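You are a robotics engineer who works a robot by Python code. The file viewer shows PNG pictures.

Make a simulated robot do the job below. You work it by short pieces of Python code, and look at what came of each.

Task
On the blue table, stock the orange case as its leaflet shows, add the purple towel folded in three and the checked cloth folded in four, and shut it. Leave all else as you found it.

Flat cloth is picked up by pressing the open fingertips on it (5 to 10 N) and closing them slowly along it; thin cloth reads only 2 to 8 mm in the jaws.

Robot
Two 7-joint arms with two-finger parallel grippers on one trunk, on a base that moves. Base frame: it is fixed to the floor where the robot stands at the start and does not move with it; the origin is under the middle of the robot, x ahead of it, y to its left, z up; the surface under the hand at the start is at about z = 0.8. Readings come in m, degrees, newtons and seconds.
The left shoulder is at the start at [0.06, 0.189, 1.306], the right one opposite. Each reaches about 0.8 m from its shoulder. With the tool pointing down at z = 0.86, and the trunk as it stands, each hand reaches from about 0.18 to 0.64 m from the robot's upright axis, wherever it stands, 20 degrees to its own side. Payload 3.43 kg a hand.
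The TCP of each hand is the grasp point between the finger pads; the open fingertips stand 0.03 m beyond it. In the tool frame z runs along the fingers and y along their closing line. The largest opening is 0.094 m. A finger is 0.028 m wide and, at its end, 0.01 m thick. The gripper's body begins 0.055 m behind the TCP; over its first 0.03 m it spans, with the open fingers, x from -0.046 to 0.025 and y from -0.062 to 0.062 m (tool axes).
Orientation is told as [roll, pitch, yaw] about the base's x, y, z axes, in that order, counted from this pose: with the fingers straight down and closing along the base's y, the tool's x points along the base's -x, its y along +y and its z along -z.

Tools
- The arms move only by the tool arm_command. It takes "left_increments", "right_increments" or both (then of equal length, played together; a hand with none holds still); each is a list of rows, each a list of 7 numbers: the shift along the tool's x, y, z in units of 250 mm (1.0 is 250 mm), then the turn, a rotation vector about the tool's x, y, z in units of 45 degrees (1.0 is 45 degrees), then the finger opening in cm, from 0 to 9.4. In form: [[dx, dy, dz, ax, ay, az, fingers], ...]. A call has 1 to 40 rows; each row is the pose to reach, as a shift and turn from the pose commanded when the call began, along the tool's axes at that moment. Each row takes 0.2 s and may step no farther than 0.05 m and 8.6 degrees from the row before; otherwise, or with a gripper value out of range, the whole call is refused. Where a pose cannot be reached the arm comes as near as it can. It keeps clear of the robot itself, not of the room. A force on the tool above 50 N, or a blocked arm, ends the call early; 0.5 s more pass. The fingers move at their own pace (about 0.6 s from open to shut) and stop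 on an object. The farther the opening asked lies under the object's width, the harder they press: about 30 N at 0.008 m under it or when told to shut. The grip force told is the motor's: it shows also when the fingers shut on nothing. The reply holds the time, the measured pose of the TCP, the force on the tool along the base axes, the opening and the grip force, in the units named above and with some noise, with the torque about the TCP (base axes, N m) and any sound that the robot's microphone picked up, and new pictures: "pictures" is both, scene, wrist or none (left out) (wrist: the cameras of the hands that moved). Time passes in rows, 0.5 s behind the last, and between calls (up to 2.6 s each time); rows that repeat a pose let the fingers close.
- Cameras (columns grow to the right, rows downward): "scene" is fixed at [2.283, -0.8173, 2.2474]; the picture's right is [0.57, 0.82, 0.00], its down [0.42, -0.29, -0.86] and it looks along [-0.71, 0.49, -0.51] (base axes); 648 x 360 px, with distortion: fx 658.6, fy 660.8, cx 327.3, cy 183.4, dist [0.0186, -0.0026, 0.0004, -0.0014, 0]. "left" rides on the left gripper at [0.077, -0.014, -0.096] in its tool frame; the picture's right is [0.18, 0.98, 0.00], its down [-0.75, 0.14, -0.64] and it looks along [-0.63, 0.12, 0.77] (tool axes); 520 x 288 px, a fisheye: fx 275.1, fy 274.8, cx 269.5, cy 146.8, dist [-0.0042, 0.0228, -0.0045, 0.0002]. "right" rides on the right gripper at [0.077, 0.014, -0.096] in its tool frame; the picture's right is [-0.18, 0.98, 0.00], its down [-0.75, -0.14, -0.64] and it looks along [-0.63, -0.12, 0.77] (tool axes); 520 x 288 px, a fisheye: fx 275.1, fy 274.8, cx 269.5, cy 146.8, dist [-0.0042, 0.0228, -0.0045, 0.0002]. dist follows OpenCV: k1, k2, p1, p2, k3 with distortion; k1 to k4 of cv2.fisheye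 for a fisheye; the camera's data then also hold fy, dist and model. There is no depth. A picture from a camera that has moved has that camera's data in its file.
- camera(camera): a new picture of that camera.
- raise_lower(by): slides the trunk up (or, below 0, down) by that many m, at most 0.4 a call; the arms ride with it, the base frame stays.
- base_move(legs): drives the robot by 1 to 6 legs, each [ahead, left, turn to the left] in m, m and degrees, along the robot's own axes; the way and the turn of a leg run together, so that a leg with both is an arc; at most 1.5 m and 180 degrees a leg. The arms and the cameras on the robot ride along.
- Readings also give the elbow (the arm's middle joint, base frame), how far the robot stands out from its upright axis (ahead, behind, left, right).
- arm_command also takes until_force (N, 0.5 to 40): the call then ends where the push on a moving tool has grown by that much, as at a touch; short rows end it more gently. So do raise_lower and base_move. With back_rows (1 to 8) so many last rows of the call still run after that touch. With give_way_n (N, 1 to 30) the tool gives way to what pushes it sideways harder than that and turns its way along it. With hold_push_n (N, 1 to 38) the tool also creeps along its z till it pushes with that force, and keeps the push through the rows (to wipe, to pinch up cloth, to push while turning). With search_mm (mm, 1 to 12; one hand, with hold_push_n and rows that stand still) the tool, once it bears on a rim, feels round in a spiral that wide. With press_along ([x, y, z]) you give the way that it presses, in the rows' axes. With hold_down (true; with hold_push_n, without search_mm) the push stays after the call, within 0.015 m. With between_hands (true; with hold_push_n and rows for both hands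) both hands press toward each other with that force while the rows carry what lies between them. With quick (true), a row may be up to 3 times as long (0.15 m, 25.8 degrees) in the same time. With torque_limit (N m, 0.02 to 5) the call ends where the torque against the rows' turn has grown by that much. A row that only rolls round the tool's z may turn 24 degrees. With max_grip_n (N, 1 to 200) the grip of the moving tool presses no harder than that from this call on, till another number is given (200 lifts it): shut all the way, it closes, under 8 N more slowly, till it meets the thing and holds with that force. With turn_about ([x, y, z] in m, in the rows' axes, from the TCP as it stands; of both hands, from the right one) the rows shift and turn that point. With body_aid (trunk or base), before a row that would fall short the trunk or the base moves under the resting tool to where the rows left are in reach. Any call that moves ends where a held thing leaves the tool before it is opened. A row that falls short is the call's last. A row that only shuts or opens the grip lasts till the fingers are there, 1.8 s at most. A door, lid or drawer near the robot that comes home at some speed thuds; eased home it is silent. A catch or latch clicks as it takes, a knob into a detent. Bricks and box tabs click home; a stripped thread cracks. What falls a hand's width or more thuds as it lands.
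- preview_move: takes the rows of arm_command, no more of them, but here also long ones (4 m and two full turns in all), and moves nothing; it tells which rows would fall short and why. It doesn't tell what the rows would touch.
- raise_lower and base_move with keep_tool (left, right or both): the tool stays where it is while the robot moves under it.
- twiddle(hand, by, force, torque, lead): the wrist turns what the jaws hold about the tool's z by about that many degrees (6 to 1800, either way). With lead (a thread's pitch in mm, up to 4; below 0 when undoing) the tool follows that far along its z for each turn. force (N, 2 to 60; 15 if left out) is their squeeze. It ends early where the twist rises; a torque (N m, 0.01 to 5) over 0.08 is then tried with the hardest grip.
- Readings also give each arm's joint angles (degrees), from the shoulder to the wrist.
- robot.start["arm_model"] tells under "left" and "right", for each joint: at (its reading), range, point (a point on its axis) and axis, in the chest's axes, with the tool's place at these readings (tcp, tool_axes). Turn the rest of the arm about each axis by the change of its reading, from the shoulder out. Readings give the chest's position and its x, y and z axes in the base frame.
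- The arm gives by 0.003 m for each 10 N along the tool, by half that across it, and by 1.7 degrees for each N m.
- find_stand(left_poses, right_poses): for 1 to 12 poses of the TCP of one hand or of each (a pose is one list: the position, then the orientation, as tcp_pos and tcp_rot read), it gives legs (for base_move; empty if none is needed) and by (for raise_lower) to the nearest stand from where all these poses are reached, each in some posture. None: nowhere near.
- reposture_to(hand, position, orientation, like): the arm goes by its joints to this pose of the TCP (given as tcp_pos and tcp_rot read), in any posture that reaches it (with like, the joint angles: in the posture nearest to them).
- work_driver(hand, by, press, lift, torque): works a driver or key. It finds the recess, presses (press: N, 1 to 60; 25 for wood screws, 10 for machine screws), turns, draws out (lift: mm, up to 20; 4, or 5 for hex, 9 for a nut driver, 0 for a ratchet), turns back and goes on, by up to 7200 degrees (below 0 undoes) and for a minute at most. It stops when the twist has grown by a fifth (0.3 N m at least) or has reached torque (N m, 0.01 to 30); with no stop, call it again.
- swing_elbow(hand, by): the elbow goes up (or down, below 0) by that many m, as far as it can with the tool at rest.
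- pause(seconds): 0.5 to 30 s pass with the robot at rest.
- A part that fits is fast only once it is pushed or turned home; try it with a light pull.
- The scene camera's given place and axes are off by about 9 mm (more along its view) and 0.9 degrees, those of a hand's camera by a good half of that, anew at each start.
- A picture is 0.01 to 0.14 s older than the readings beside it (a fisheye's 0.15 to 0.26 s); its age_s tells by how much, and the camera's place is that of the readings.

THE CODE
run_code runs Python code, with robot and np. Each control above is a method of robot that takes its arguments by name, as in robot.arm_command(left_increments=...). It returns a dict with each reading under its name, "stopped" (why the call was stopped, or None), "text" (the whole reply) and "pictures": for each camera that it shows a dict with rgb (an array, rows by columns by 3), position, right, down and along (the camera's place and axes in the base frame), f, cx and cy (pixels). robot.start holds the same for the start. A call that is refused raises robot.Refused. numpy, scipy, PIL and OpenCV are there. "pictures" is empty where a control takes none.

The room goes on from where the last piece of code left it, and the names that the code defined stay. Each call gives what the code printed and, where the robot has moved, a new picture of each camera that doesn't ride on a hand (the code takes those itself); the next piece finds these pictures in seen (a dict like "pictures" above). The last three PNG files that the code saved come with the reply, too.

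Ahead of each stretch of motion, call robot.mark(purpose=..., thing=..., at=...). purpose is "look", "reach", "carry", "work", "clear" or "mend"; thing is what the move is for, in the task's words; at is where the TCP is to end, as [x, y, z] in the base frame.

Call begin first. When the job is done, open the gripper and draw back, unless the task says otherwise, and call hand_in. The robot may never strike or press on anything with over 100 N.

Request:
begin()

```text
The code runs in /workdir/runs/start0.
t: 0.0
left_tcp_pos: [0.3681, 0.1982, 1.2138]
left_tcp_rot: [0.2, -0.5, -0.1]
left_contact_force: [0.0, 0.0, 0.0]
left_torque: [0.0, 0.0, 0.0]
left_grip_width: 0.0941
left_grasp_force: 0.1
left_joint angles: [1.6, 4.7, 16.1, 118.2, -0.2, 40.5, -1.5]
left_elbow: [0.162, 0.1919, 1.601]
right_tcp_pos: [0.3304, -0.1142, 1.284]
right_tcp_rot: [0.4, -0.3, -0.1]
right_contact_force: [0.0, 0.0, 0.0]
right_torque: [0.0, 0.0, 0.0]
right_grip_width: 0.0941
right_grasp_force: 0.0
right_joint angles: [-15.2, -1.7, 5.1, 122.8, 0.4, 53.4, 15.1]
right_elbow: [0.0982, -0.1791, 1.621]
trunk travel left (down, up): [-0.878, 0.112]
robot x, y, heading: [-0.0034, -0.0022, 0.1]
stands out: [0.41, 0.23, 0.26, 0.27]
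chest position: [0.0012, 0.0001, 1.3059]
chest axes: [[1.0, 0.0, -0.0008], [0.0, 1.0, -0.0002], [0.0008, 0.0002, 1.0]]
at 0 s; pictures: scene
```

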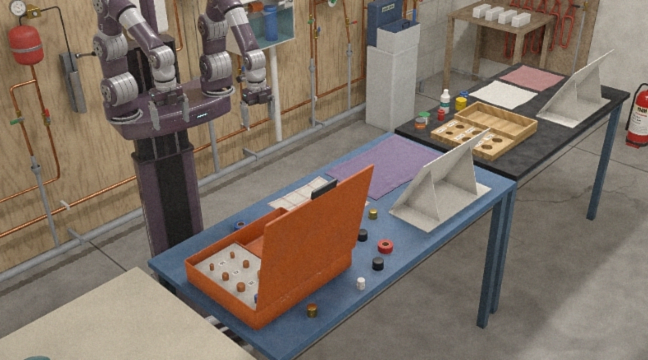

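```python
from PIL import Image
import cv2, json
print(robot.start.keys())
print(robot.start['arm_model'])
print(robot.start['text'])
P={}
for c in ['scene','left','right']:
    r=robot.camera(camera=c)
    p=r['pictures'][c]; P[c]=p
    print(c,{k:v for k,v in p.items() if k!='rgb'})
    Image.fromarray(p['rgb']).resize((p['rgb'].shape[1]*2,p['rgb'].shape[0]*2),Image.LANCZOS).save(f'{c}.png')
```

```text
dict_keys(['stopped', 'text', 't', 'left_tcp_pos', 'left_tcp_rot', 'left_contact_force', 'left_torque', 'left_grip_width', 'left_grasp_force', 'left_joint angles', 'left_elbow', 'right_tcp_pos', 'right_tcp_rot', 'right_contact_force', 'right_torque', 'right_grip_width', 'right_grasp_force', 'right_joint angles', 'right_elbow', 'trunk travel left (down, up)', 'robot x, y, heading', 'stands out', 'chest position', 'chest axes', 'pictures', 'arm_model'])
{'left': {'at': [1.58, 4.65, 16.09, 118.23, -0.23, 40.47, -1.51], 'range': [[-129.0, 129.0], [-18.0, 155.0], [-26.0, 95.0], [2.0, 147.0], [-164.0, 164.0], [-115.0, 55.0], [-172.0, 172.0]], 'point': [[0.059, 0.1886, -0.0995], [0.0589, 0.1886, 0.0005], [0.0716, 0.1889, 0.1587], [0.1602, 0.1913, 0.295], [0.2431, 0.1936, 0.2525], [0.3639, 0.197, 0.1139], [0.3647, 0.1972, 0.0439]], 'axis': [[-0.0008, -0.0002, 1.0], [-0.0275, 0.9996, 0.0001], [-0.0275, 0.9996, 0.0001], [-0.0275, 0.9996, 0.0001], [-0.6567, -0.0182, 0.7539], [-0.0245, 0.9997, 0.0028], [-0.0104, -0.003, 0.9999]], 'slides': [False, False, False, False, False, False, False], 'tcp': [0.3661, 0.1976, -0.0911], 'tool_axes': [[-0.9999, 0.0019, -0.0104], [0.0019, 1.0, 0.003], [0.0104, 0.003, -0.9999]]}, 'right': {'at': [-15.23, -1.71, 5.11, 122.83, 0.4, 53.37, 15.09], 'range': [[-129.0, 129.0], [-18.0, 155.0], [-26.0, 95.0], [2.0, 147.0], [-164.0, 164.0], [-115.0, 55.0],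 [-172.0, 172.0]], 'point': [[0.059, -0.189, -0.0996], [0.0589, -0.1891, 0.0004], [0.0542, -0.1903, 0.1591], [0.0966, -0.1788, 0.3156], [0.1837, -0.1551, 0.2925], [0.327, -0.1161, 0.1839], [0.3274, -0.1155, 0.1139]], 'axis': [[0.0008, 0.0002, -1.0], [-0.2627, 0.9649, -0.0001], [-0.2627, 0.9649, -0.0001], [-0.2627, 0.9649, -0.0001], [0.7788, 0.212, -0.5903], [-0.2587, 0.9659, 0.0056], [0.0062, 0.0075, -1.0]], 'slides': [False, False, False, False, False, False, False], 'tcp': [0.3282, -0.1145, -0.0211], 'tool_axes': [[-1.0, 0.0017, -0.0062], [0.0016, 1.0, 0.0075], [0.0062, 0.0075, -1.0]]}}
t: 0.0
left_tcp_pos: [0.3681, 0.1982, 1.2138]
left_tcp_rot: [0.2, -0.5, -0.1]
left_contact_force: [0.0, 0.0, 0.0]
left_torque: [0.0, 0.0, 0.0]
left_grip_width: 0.0941
left_grasp_force: 0.1
left_joint angles: [1.6, 4.7, 16.1, 118.2, -0.2, 40.5, -1.5]
left_elbow: [0.162, 0.1919, 1.601]
right_tcp_pos: [0.3304, -0.1142, 1.284]
right_tcp_rot: [0.4, -0.3, -0.1]
right_contact_force: [0.0, 0.0, 0.0]
right_torque: [0.0, 0.0, 0.0]
right_grip_width: 0.0941
right_grasp_force: 0.0
right_joint angles: [-15.2, -1.7, 5.1, 122.8, 0.4, 53.4, 15.1]
right_elbow: [0.0982, -0.1791, 1.621]
trunk travel left (down, up): [-0.878, 0.112]
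robot x, y, heading: [-0.0034, -0.0022, 0.1]
stands out: [0.41, 0.23, 0.26, 0.27]
chest position: [0.0012, 0.0001, 1.3059]
chest axes: [[1.0, 0.0, -0.0008], [0.0, 1.0, -0.0002], [0.0008, 0.0002, 1.0]]
scene {'position': array([ 2.283 , -0.8173,  2.2474]), 'right': array([0.5683, 0.8228, 0.    ]), 'down': array([ 0.4232, -0.2923, -0.8576]), 'along': array([-0.7057,  0.4874, -0.5143]), 'f': 658.6, 'cx': 327.3, 'cy': 183.4, 'fy': 660.8, 'dist': array([ 0.0186, -0.0026,  0.0004, -0.0014,  0.    ]), 'model': 'radial', 'age_s': 0.048}
left {'position': array([0.2908, 0.1839, 1.3095]), 'right': array([-1.824e-01,  9.833e-01,  1.000e-04]), 'down': array([0.7475, 0.1387, 0.6496]), 'along': array([ 0.6387,  0.1185, -0.7603]), 'f': 275.1, 'cx': 269.5, 'cy': 146.8, 'fy': 274.8, 'dist': array([-0.0042,  0.0228, -0.0045,  0.0002]), 'model': 'fisheye', 'age_s': 0.212}
right {'position': array([ 0.2534, -0.1   ,  1.3801]), 'right': array([0.1853, 0.9827, 0.0073]), 'down': array([ 0.75  , -0.1462,  0.6452]), 'along': array([ 0.6351, -0.114 , -0.764 ]), 'f': 275.1, 'cx': 269.5, 'cy': 146.8, 'fy': 274.8, 'dist': array([-0.0042,  0.0228, -0.0045,  0.0002]), 'model': 'fisheye', 'age_s': 0.232}
at 0 s; pictures: scene.png, left.png, right.png
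```

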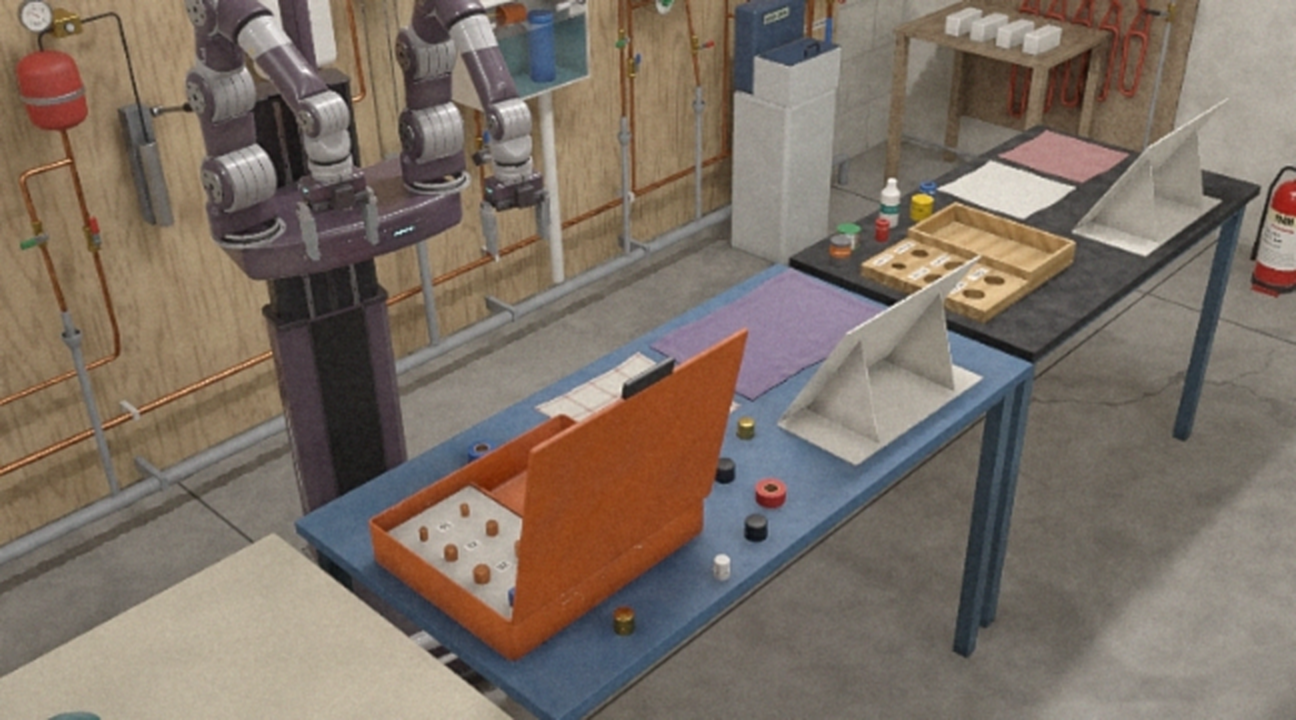

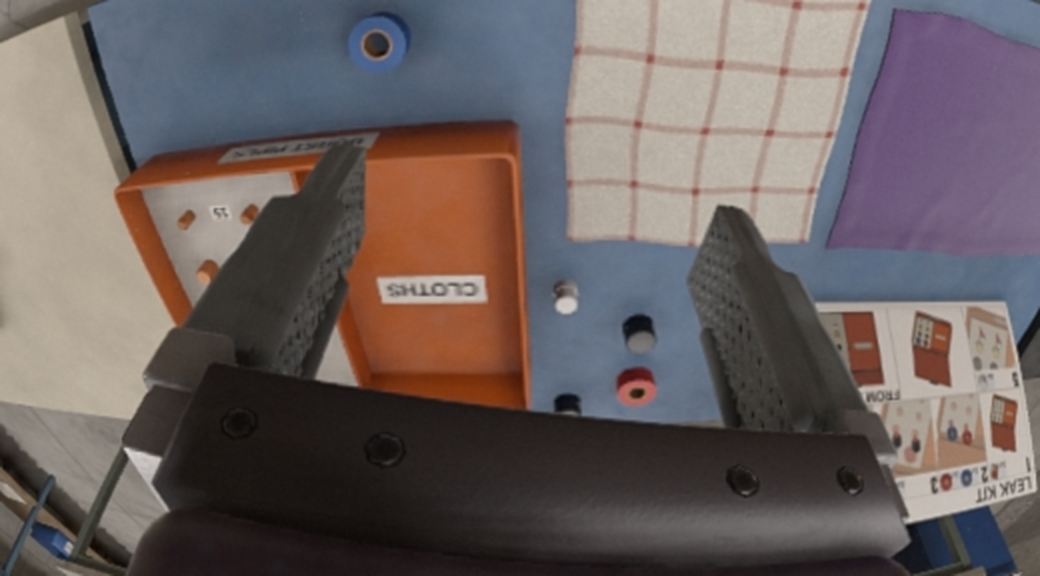

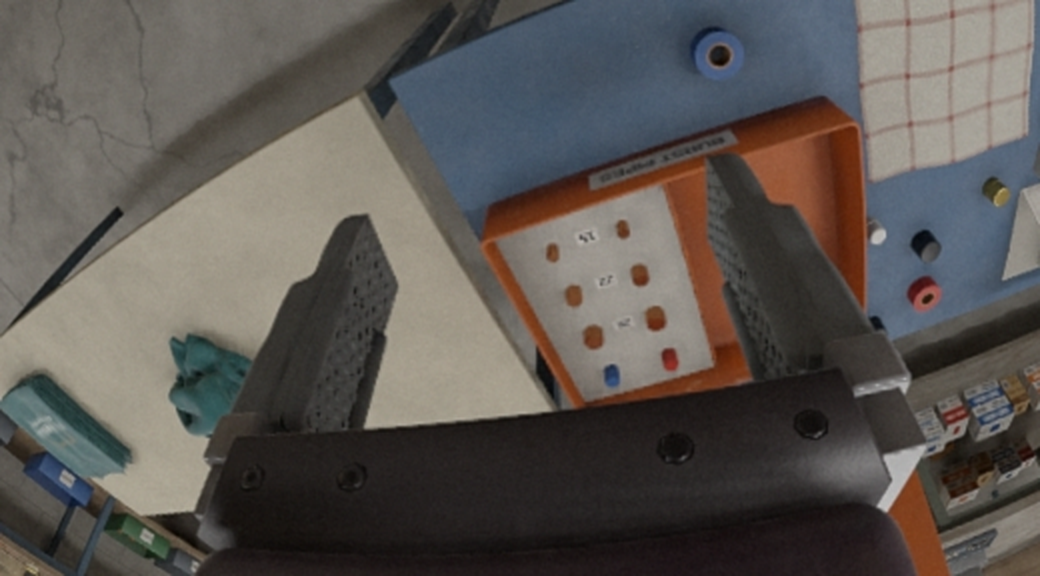

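```python
from scipy.spatial.transform import Rotation as Rot
def proj(p,X):
    X=np.atleast_2d(np.asarray(X,float))-p['position']
    x=X@p['right'];y=X@p['down'];z=X@p['along']
    d=p['dist']
    if p['model']=='fisheye':
        r=np.hypot(x,y);th=np.arctan2(r,z)
        td=th*(1+d[0]*th**2+d[1]*th**4+d[2]*th**6+d[3]*th**8)
        s=td/np.maximum(r,1e-12)
        return np.stack([p['f']*x*s+p['cx'],p['fy']*y*s+p['cy']],-1)
    a=x/z;b=y/z;r2=a*a+b*b
    k=1+d[0]*r2+d[1]*r2**2+d[4]*r2**3
    aa=a*k+2*d[2]*a*b+d[3]*(r2+2*a*a);bb=b*k+d[2]*(r2+2*b*b)+2*d[3]*a*b
    return np.stack([p['f']*aa+p['cx'],p['fy']*bb+p['cy']],-1)
def ray(p,u,v):
    a=(u-p['cx'])/p['f'];b=(v-p['cy'])/p['fy'];d=p['dist']
    if p['model']=='fisheye':
        td=np.hypot(a,b);th=td
        for _ in range(30):
            th=td/(1+d[0]*th**2+d[1]*th**4+d[2]*th**6+d[3]*th**8)
        s=np.sin(th)/max(td,1e-12)
        w=a*s*p['right']+b*s*p['down']+np.cos(th)*p['along']
    else:
        K=np.array([[p['f'],0,p['cx']],[0,p['fy'],p['cy']],[0,0,1]])
        a,b=cv2.undistortPoints(np.array([[[u,v]]],float),K,d)[0,0]
        w=a*p['right']+b*p['down']+p['along']
    return w/np.linalg.norm(w)
def bp(p,u,v,z):
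    w=ray(p,u,v);return p['position']+w*(z-p['position'][2])/w[2]
def tri(obs):
    A=np.zeros((3,3));b=np.zeros(3)
    for p,u,v in obs:
        w=ray(p,u,v);M=np.eye(3)-np.outer(w,w);A+=M;b+=M@p['position']
    X=np.linalg.solve(A,b)
    return X,[np.round(proj(p,X)[0]-[u,v],1) for p,u,v in obs]
def ortho(p,x0,x1,y0,y1,z,res=0.001,grid=0.05,name=None,img=None):
    # picture: up=+x, left=+y
    xs=np.arange(x1,x0,-res);ys=np.arange(y1,y0,-res)
    XX,YY=np.meshgrid(xs,ys,indexing='ij')
    uv=proj(p,np.stack([XX.ravel(),YY.ravel(),np.full(XX.size,z)],-1)).reshape(*XX.shape,2).astype(np.float32)
    im=cv2.remap(p['rgb'] if img is None else img,uv[...,0],uv[...,1],cv2.INTER_CUBIC)
    im=np.ascontiguousarray(im)
    if grid:
        ov=im.copy()
        for x in np.arange(np.ceil(x0/grid)*grid,x1,grid):
            r=int(round((x1-x)/res));cv2.line(ov,(0,r),(im.shape[1],r),(255,255,0),1)
        for y in np.arange(np.ceil(y0/grid)*grid,y1,grid):
            c=int(round((y1-y)/res));cv2.line(ov,(c,0),(c,im.shape[0]),(255,255,0),1)
        im=cv2.addWeighted(ov,0.3,im,0.7,0)
        for x in np.arange(np.ceil(x0/grid)*grid,x1,grid):
            r=int(round((x1-x)/res));cv2.putText(im,f'{x:.2f}',(0,r-2),0,0.4,(255,255,0),1)
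        for y in np.arange(np.ceil(y0/grid)*grid,y1,grid):
            c=int(round((y1-y)/res));cv2.putText(im,f'{y:.2f}',(c+2,12),0,0.4,(255,255,0),1)
    if name: Image.fromarray(im).save(name)
    return im
def crop(p,u0,v0,u1,v1,s,name,rot=False):
    im=Image.fromarray(p['rgb'][v0:v1,u0:u1]).resize(((u1-u0)*s,(v1-v0)*s),Image.BICUBIC)
    if rot: im=im.rotate(180)
    im.save(name)
def avg(c,n=6):
    ps=[robot.camera(camera=c)['pictures'][c] for _ in range(n)]
    p=dict(ps[-1]);p['rgb']=np.clip(np.mean([q['rgb'].astype(float) for q in ps],0)+.5,0,255).astype(np.uint8)
    for k in ['position','right','down','along']: p[k]=np.mean([q[k] for q in ps],0)
    return p
P0={c:avg(c) for c in ['scene','left','right']}
crop(P0['left'],390,135,520,275,8,'a.png',True)
crop(P0['scene'],140,120,540,360,3,'b.png')
ortho(P0['scene'],0.2,1.1,-0.5,1.0,0.8,0.00125,0.1,'c.png');
```

```text
at 0 s; pictures: a.png, b.png, c.png
```

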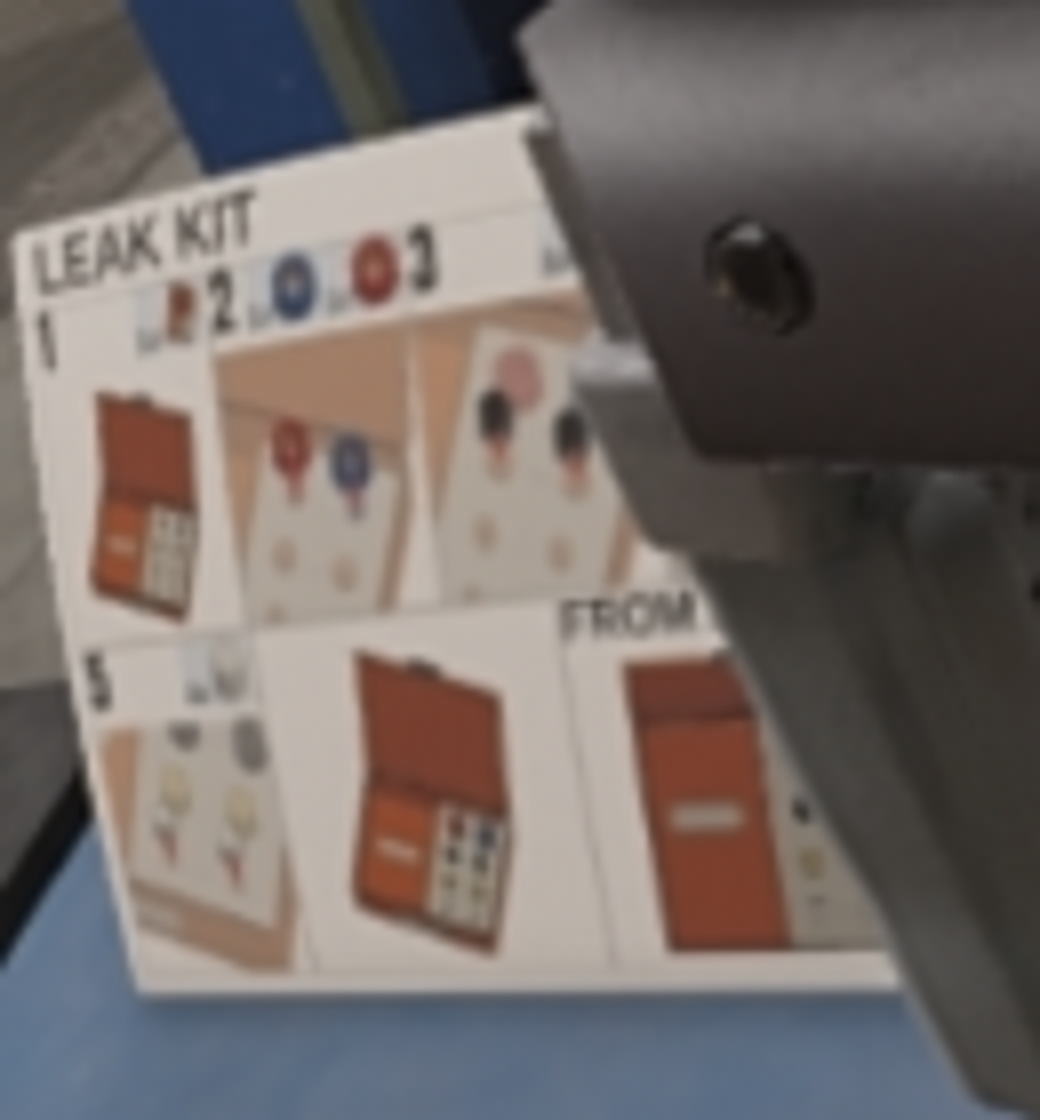

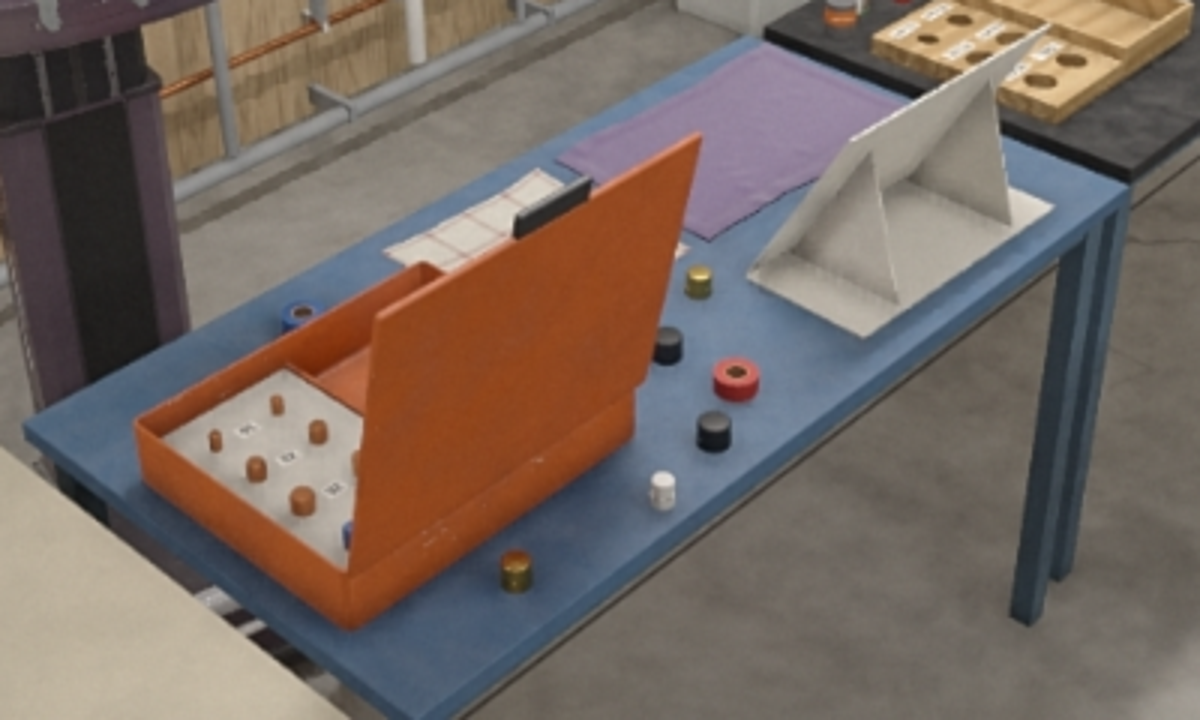

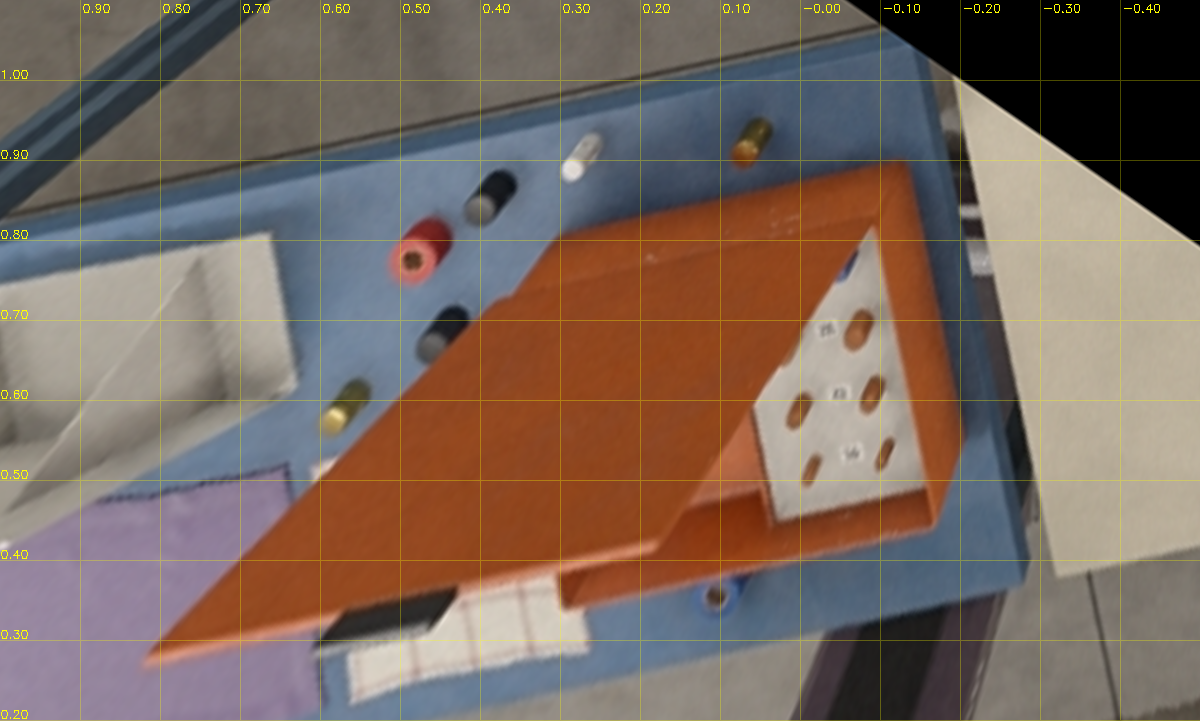

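```python
ortho(P0['left'],0.2,1.1,-0.4,1.1,0.8,0.00125,0.1,'a.png');
ortho(P0['right'],0.2,1.1,-0.4,1.1,0.8,0.00125,0.1,'b.png');
crop(P0['right'],230,0,520,220,4,'c.png')
```

```text
at 0 s; pictures: a.png, b.png, c.png
```

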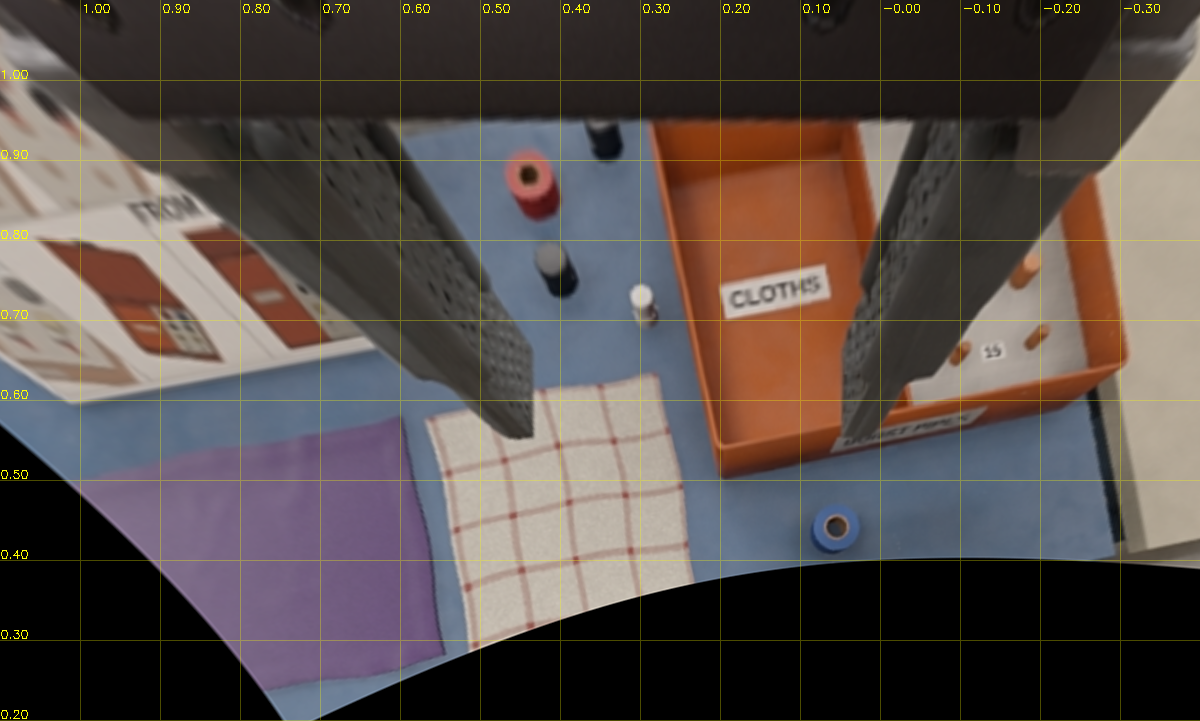

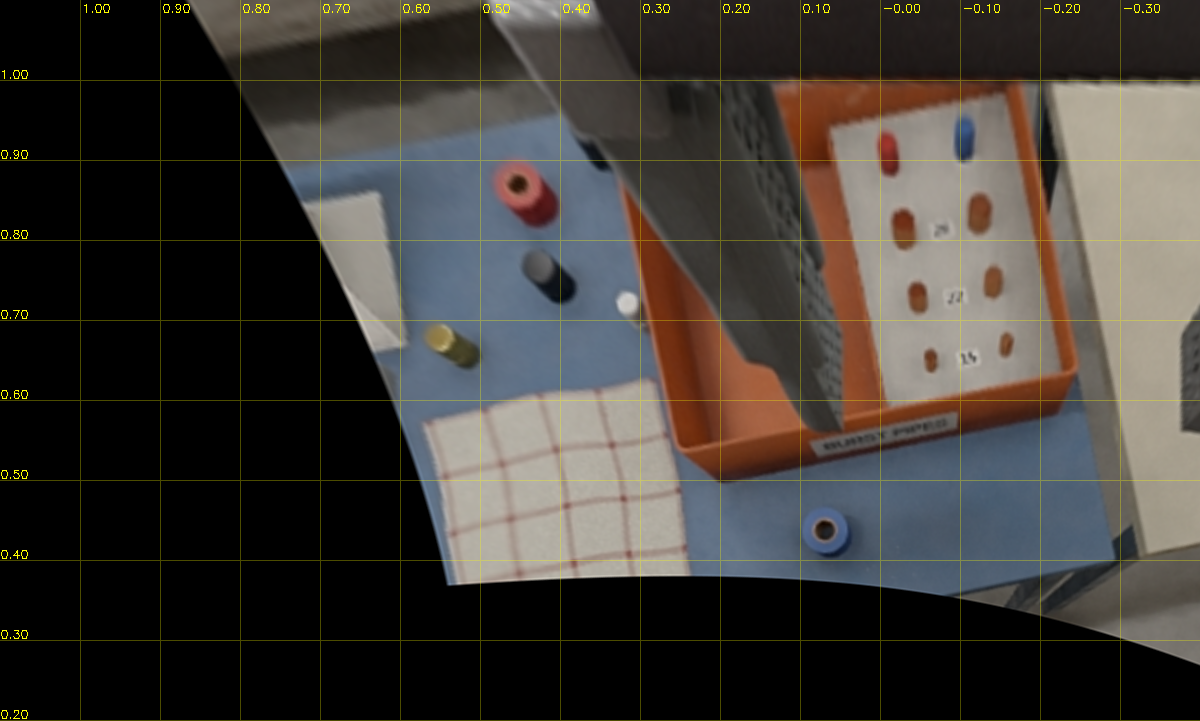

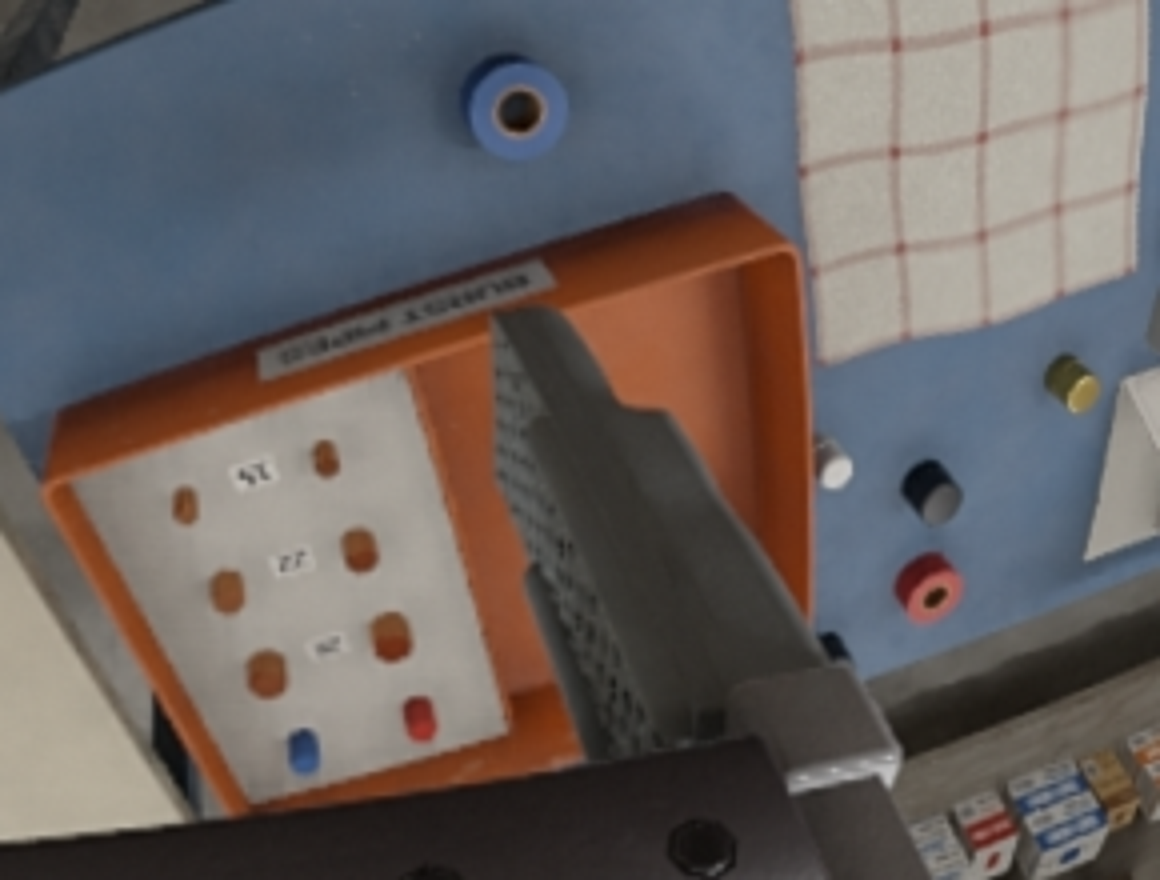

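```python
def cropg(p,u0,v0,u1,v1,s,name,step=10,pts=None):
    # enlarged crop with true pixel coordinates ticked
    M=np.array([[s,0,-u0*s],[0,s,-v0*s]],float)
    im=cv2.warpAffine(p['rgb'],M,((u1-u0)*s,(v1-v0)*s),flags=cv2.INTER_CUBIC)
    for u in range(int(np.ceil(u0/step)*step),u1,step):
        cv2.line(im,((u-u0)*s,0),((u-u0)*s,6),(255,255,0),1)
        if u%(2*step)==0: cv2.putText(im,str(u),((u-u0)*s-10,18),0,0.4,(255,255,0),1)
    for v in range(int(np.ceil(v0/step)*step),v1,step):
        cv2.line(im,(0,(v-v0)*s),(6,(v-v0)*s),(255,255,0),1)
        if v%(2*step)==0: cv2.putText(im,str(v),(8,(v-v0)*s+4),0,0.4,(255,255,0),1)
    if pts is not None:
        for u,v in pts:
            cv2.circle(im,(int(round((u-u0)*s)),int(round((v-v0)*s))),2,(0,255,0),-1)
    if name: Image.fromarray(im).save(name)
    return im
cropg(P0['scene'],140,150,420,360,5,'a.png');
cropg(P0['left'],40,0,440,220,4,'b.png');
cropg(P0['right'],180,0,520,220,4,'c.png');
```

```text
at 0 s; pictures: a.png, b.png, c.png
```

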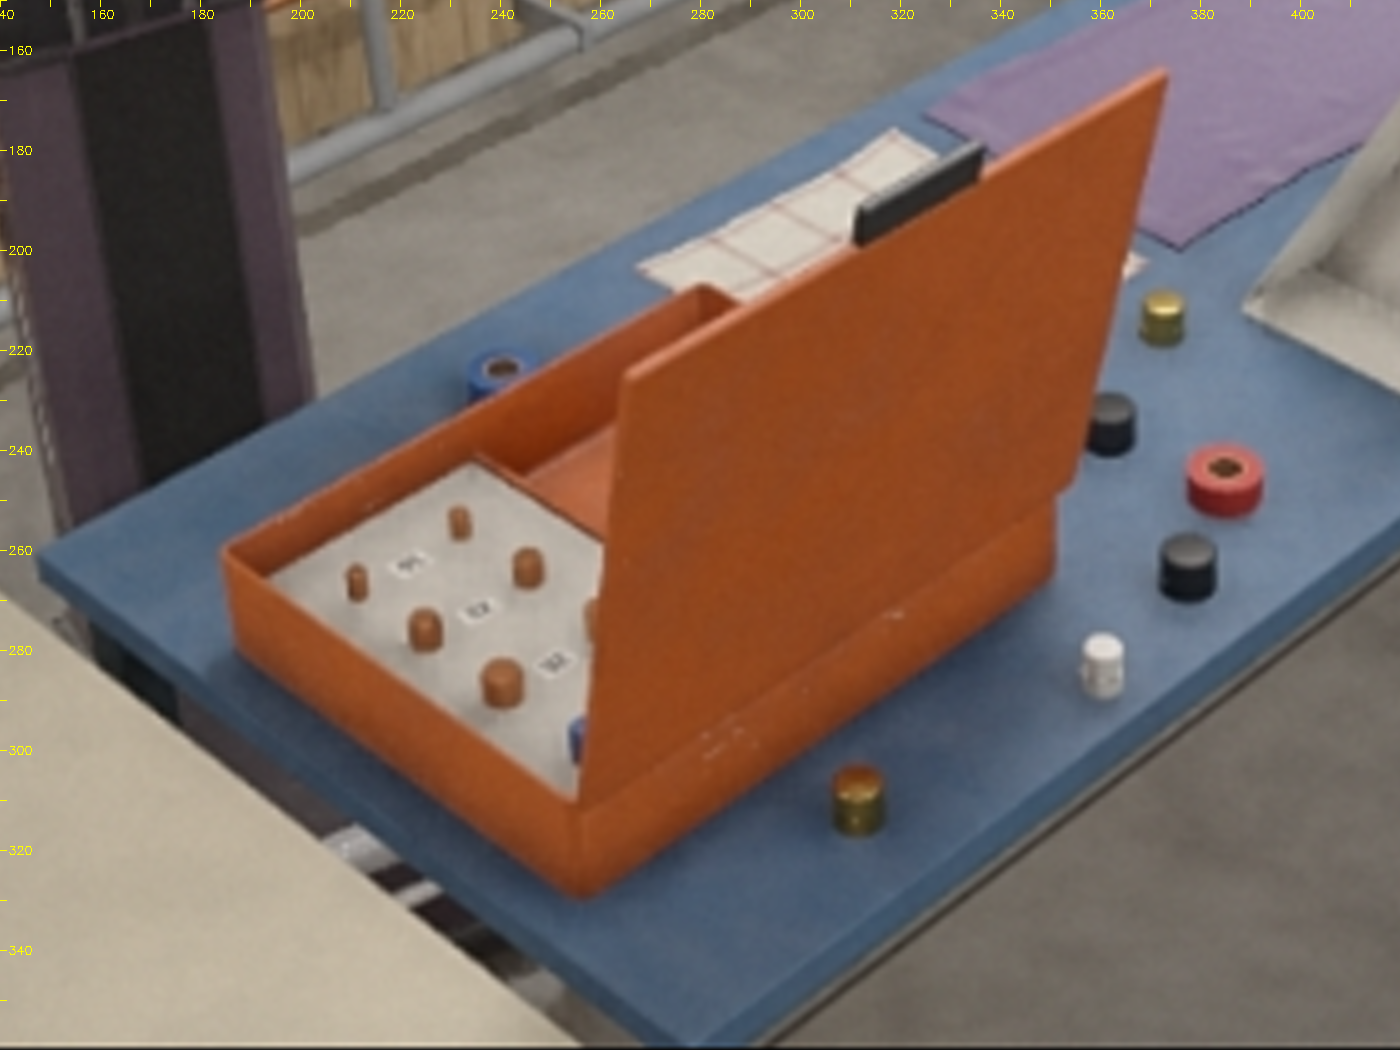

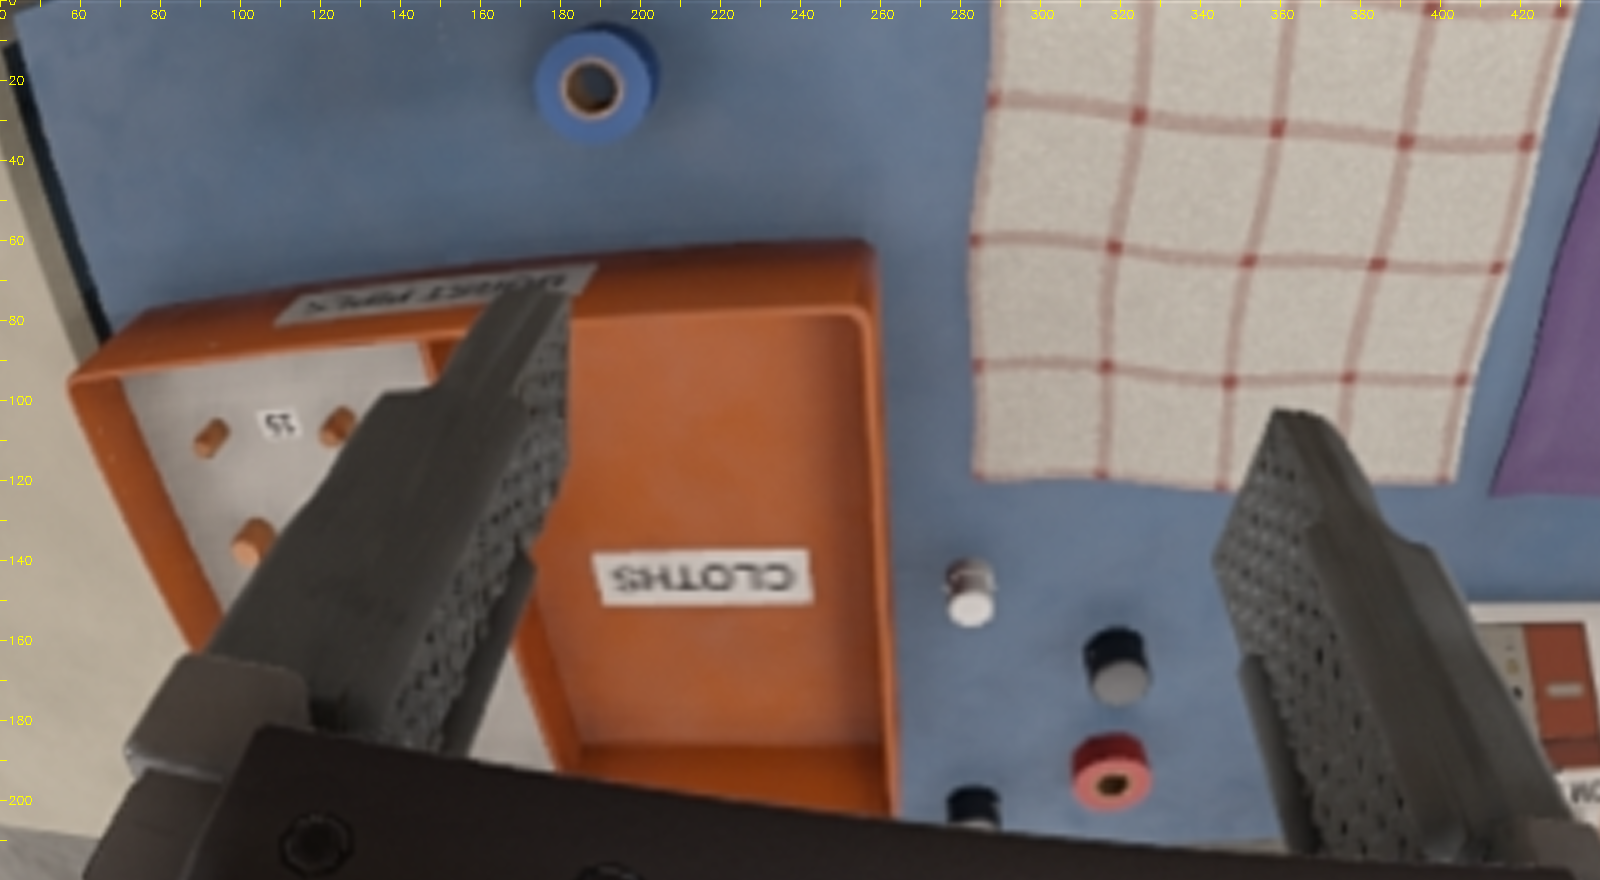

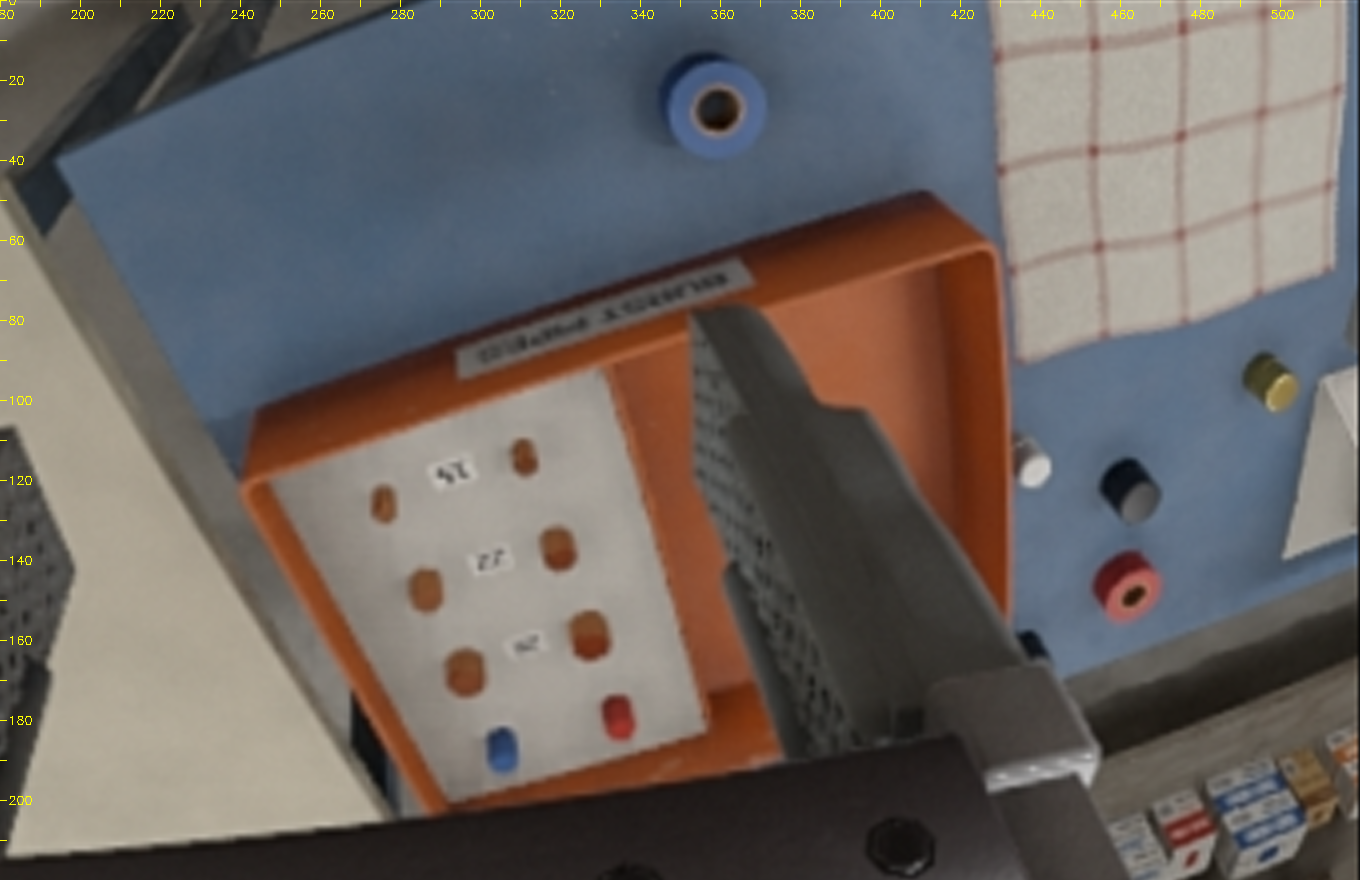

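```python
from scipy.optimize import least_squares
np.set_printoptions(precision=4,suppress=True,linewidth=160)
def Z(u0,v0,s,d): return {k:(u0+a/s,v0+b/s) for k,(a,b) in d.items()}
oS=Z(140,150,5,dict(blue=(502,369),red=(1225,467),k1=(1111,405),b1=(1164,301),l15=(408,563),l22=(480,609),l28=(555,661),tab=(38,558),cFR=(224,552),cFL=(703,285),clFL=(1147,260),twFR=(1182,247),lf=(1243,310)))
oL=Z(40,0,4,dict(blue=(591,88),red=(1112,783),k1=(1119,681),w1=(970,608),l15=(279,423),cFR=(70,380),cFL=(864,310),clFL=(1455,484),twFR=(1490,495),g0=(1140,116),g1=(1277,128),g2=(1405,141),g3=(1114,246),g4=(1248,261),g5=(1377,264),g6=(1106,367),g7=(1230,381),g8=(1348,378)))
oR=Z(180,0,4,dict(blue=(718,108),red=(1133,595),k1=(1138,503),w1=(1034,468),b1=(1280,392),l15=(452,471),l22=(490,558),l28=(526,645),tab=(56,159),cFR=(243,484),cFL=(994,246),clFL=(1335,270),g0=(1095,43),g1=(1183,29),g2=(1263,14),g3=(1094,151),g4=(1181,135),g5=(1261,112),g6=(1099,245),g7=(1181,233),g8=(1257,208),lf=(1320,377)))
def adj(p,c):
    # c: 3 shift, 3 rotvec in camera axes
    q=dict(p);B=np.stack([p['right'],p['down'],p['along']],1)
    q['position']=p['position']+B@c[:3]
    B2=B@Rot.from_rotvec(c[3:]).as_matrix()
    q['right'],q['down'],q['along']=B2.T
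    return q
CAL={'scene':np.zeros(6),'left':np.zeros(6),'right':np.zeros(6)}
views=[('scene',P0['scene'],oS),('left',P0['left'],oL),('right',P0['right'],oR)]
def bundle(views,extra=None):
    names=sorted({k for _,_,o in views for k in o if sum(k in oo for _,_,oo in views)>1})
    X0=np.array([tri([(adj(p,CAL[c]),*o[k]) for c,p,o in views if k in o])[0] for k in names])
    cams=['scene','left','right']
    def f(x):
        C=x[:18].reshape(3,6);X=x[18:].reshape(-1,3);r=[]
        for c,p,o in views:
            q=adj(p,C[cams.index(c)])
            ks=[k for k in o if k in names]
            r.append((proj(q,X[[names.index(k) for k in ks]])-np.array([o[k] for k in ks])).ravel()/0.5)
        r.append(C[0]/np.array([.006,.006,.01,.01,.01,.01]))
        r.append(C[1]/np.array([.003]*3+[.006]*3));r.append(C[2]/np.array([.003]*3+[.006]*3))
        if extra: r.append(extra(dict(zip(names,X))))
        return np.concatenate(r)
    s=least_squares(f,np.r_[np.concatenate([CAL[c] for c in cams]),X0.ravel()],loss='soft_l1')
    C=s.x[:18].reshape(3,6)
    print('rms',np.sqrt(np.mean(s.fun**2)),'max',np.abs(s.fun).max())
    return dict(zip(cams,C)),dict(zip(names,s.x[18:].reshape(-1,3)))
CAL,PT=bundle(views)
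for k in CAL: print(k,CAL[k][:3],np.degrees(CAL[k][3:]))
for k in PT: print(k,PT[k])
```

```text
rms 0.3625811721242245 max 1.220640702419437
scene [0.0007 0.0009 0.0018] [-0.6994 -0.0746  0.1999]
left [ 0.0007  0.     -0.0001] [0.1336 0.0504 0.1799]
right [-0.0008  0.0003  0.    ] [-0.2543  0.0285  0.0238]
b1 [0.6573 0.5131 0.8337]
blue [0.4323 0.0622 0.8235]
cFL [0.4989 0.2007 0.8835]
cFR [ 0.5865 -0.2244  0.8805]
clFL [0.5721 0.5656 0.8078]
g0 [0.4105 0.3147 0.7998]
g1 [0.3991 0.3814 0.8021]
g2 [0.3864 0.4487 0.8026]
g3 [0.4786 0.3192 0.8032]
g4 [0.4697 0.3889 0.8039]
g5 [0.4538 0.4592 0.8026]
g6 [0.5457 0.3337 0.8032]
g7 [0.5392 0.4025 0.8044]
g8 [0.5208 0.4671 0.8075]
k1 [0.742  0.3964 0.8337]
l15 [ 0.6249 -0.1104  0.8446]
l22 [ 0.6955 -0.0949  0.8443]
l28 [ 0.7731 -0.0797  0.8465]
lf [0.6678 0.5854 0.8054]
red [0.8427 0.4242 0.8298]
tab [ 0.406  -0.2963  0.7913]
twFR [0.5749 0.5961 0.8074]
w1 [0.6972 0.2912 0.8338]
at 0 s; pictures: none, as the robot has not moved
```

```python
S=adj(P0['scene'],CAL['scene']);L0=adj(P0['left'],CAL['left']);R0=adj(P0['right'],CAL['right'])
zs=lambda a,b:(140+a/5,150+b/5)
th=np.arctan2(0.5865-0.4989,0.2007+0.2244);print('case yaw',np.degrees(th))
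en=np.array([np.cos(th),np.sin(th),0]);et=np.array([-np.sin(th),np.cos(th),0])
def T(X): X=np.asarray(X);return np.array([X@en,X@et,X[2]])
def B(n,t,z): return n*en+t*et+np.array([0,0,z])
for k,(a,b,z) in dict(k2=(1189,548,.833),w2=(1103,646,.833),b2=(859,780,.833),b2bot=(859,822,.80),cBRbot=(582,900,.80),cBLbot=(1055,575,.8),cFRbot=(237,640,.8),cBRtop=(578,805,.88),tabBR=(690,1043,.8),tabFR=(38,558,.8),clNR=(637,267,.8),clNL=(895,128,.8),twNR=(922,117,.8)).items():
    X=bp(S,*zs(a,b),z);print(k,X,T(X))
for k in PT:
    if k[0]!='g':print(k,T(PT[k]))
def bpt(p,u,v,t):
    w=ray(p,u,v);return p['position']+w*(t-p['position']@et)/(w@et)
tR=T(PT['cFR'])[1];tL=T(PT['cFL'])[1]
print('lid top R',T(bpt(S,*zs(625,375),tR)),'lid top L',T(bpt(S,*zs(1167,70),tL)),'lid bottom R',T(bpt(S,*zs(580,805),tR)),'L',T(bpt(S,*zs(1072,487),tL)))
print('handle',T(bpt(S,*zs(857,208),(tR+tL)/2-0.05)),T(bpt(S,*zs(982,142),(tR+tL)/2+0.05)))
for z in [0.05,0.15,0.25,0.35]: print('under',bp(S,*zs(350,840),z),bp(S,*zs(520,975),z))
cropg(P0['scene'],300,110,560,260,5,'a.png');
cropg(P0['scene'],100,0,300,290,4,'b.png');
```

```text
case yaw 11.643901650768278
k2 [0.904  0.3424 0.833 ] [0.9545 0.1529 0.833 ]
w2 [0.9528 0.2313 0.833 ] [0.9799 0.0342 0.833 ]
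b2 [0.9682 0.0276 0.833 ] [ 0.9539 -0.1684  0.833 ]
b2bot [0.9698 0.0259 0.8   ] [ 0.9551 -0.1703  0.8   ]
cBRbot [ 0.9296 -0.1516  0.8   ] [ 0.8799 -0.3361  0.8   ]
cBLbot [0.842  0.2743 0.8   ] [0.88   0.0987 0.8   ]
cFRbot [ 0.5797 -0.2218  0.8   ] [ 0.523  -0.3342  0.8   ]
cBRtop [ 0.9333 -0.151   0.88  ] [ 0.8836 -0.3363  0.88  ]
tabBR [ 1.0678 -0.1573  0.8   ] [ 1.0141 -0.3696  0.8   ]
tabFR [ 0.4175 -0.2986  0.8   ] [ 0.3486 -0.3768  0.8   ]
clNR [0.3381 0.2319 0.8   ] [0.378  0.1589 0.8   ]
clNL [0.2783 0.5207 0.8   ] [0.3776 0.4538 0.8   ]
twNR [0.2764 0.5499 0.8   ] [0.3817 0.4828 0.8   ]
b1 [0.7473 0.3699 0.8337]
blue [ 0.436  -0.0263  0.8235]
cFL [0.5291 0.0958 0.8835]
cFR [ 0.5291 -0.3382  0.8805]
clFL [0.6744 0.4385 0.8078]
k1 [0.8068 0.2385 0.8337]
l15 [ 0.5898 -0.2342  0.8446]
l22 [ 0.662  -0.2333  0.8443]
l28 [ 0.7411 -0.2341  0.8465]
lf [0.7722 0.4386 0.8054]
red [0.911  0.2454 0.8298]
tab [ 0.3378 -0.3721  0.7913]
twFR [0.6833 0.4678 0.8074]
w1 [0.7417 0.1445 0.8338]
lid top R [ 0.9557 -0.3382  1.2309] lid top L [0.9655 0.0958 1.2397] lid bottom R [ 0.888  -0.3382  0.884 ] L [0.8963 0.0958 0.8864]
handle [ 0.9646 -0.1712  1.2628] [ 0.9666 -0.0712  1.2624]
under [0.0307 0.0513 0.05  ] [0.2786 0.1002 0.05  ]
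under [0.1332 0.0118 0.15  ] [0.3698 0.0585 0.15  ]
under [ 0.2358 -0.0277  0.25  ] [0.4611 0.0167 0.25  ]
under [ 0.3384 -0.0672  0.35  ] [ 0.5524 -0.025   0.35  ]
at 0 s; pictures: a.png, b.png
```

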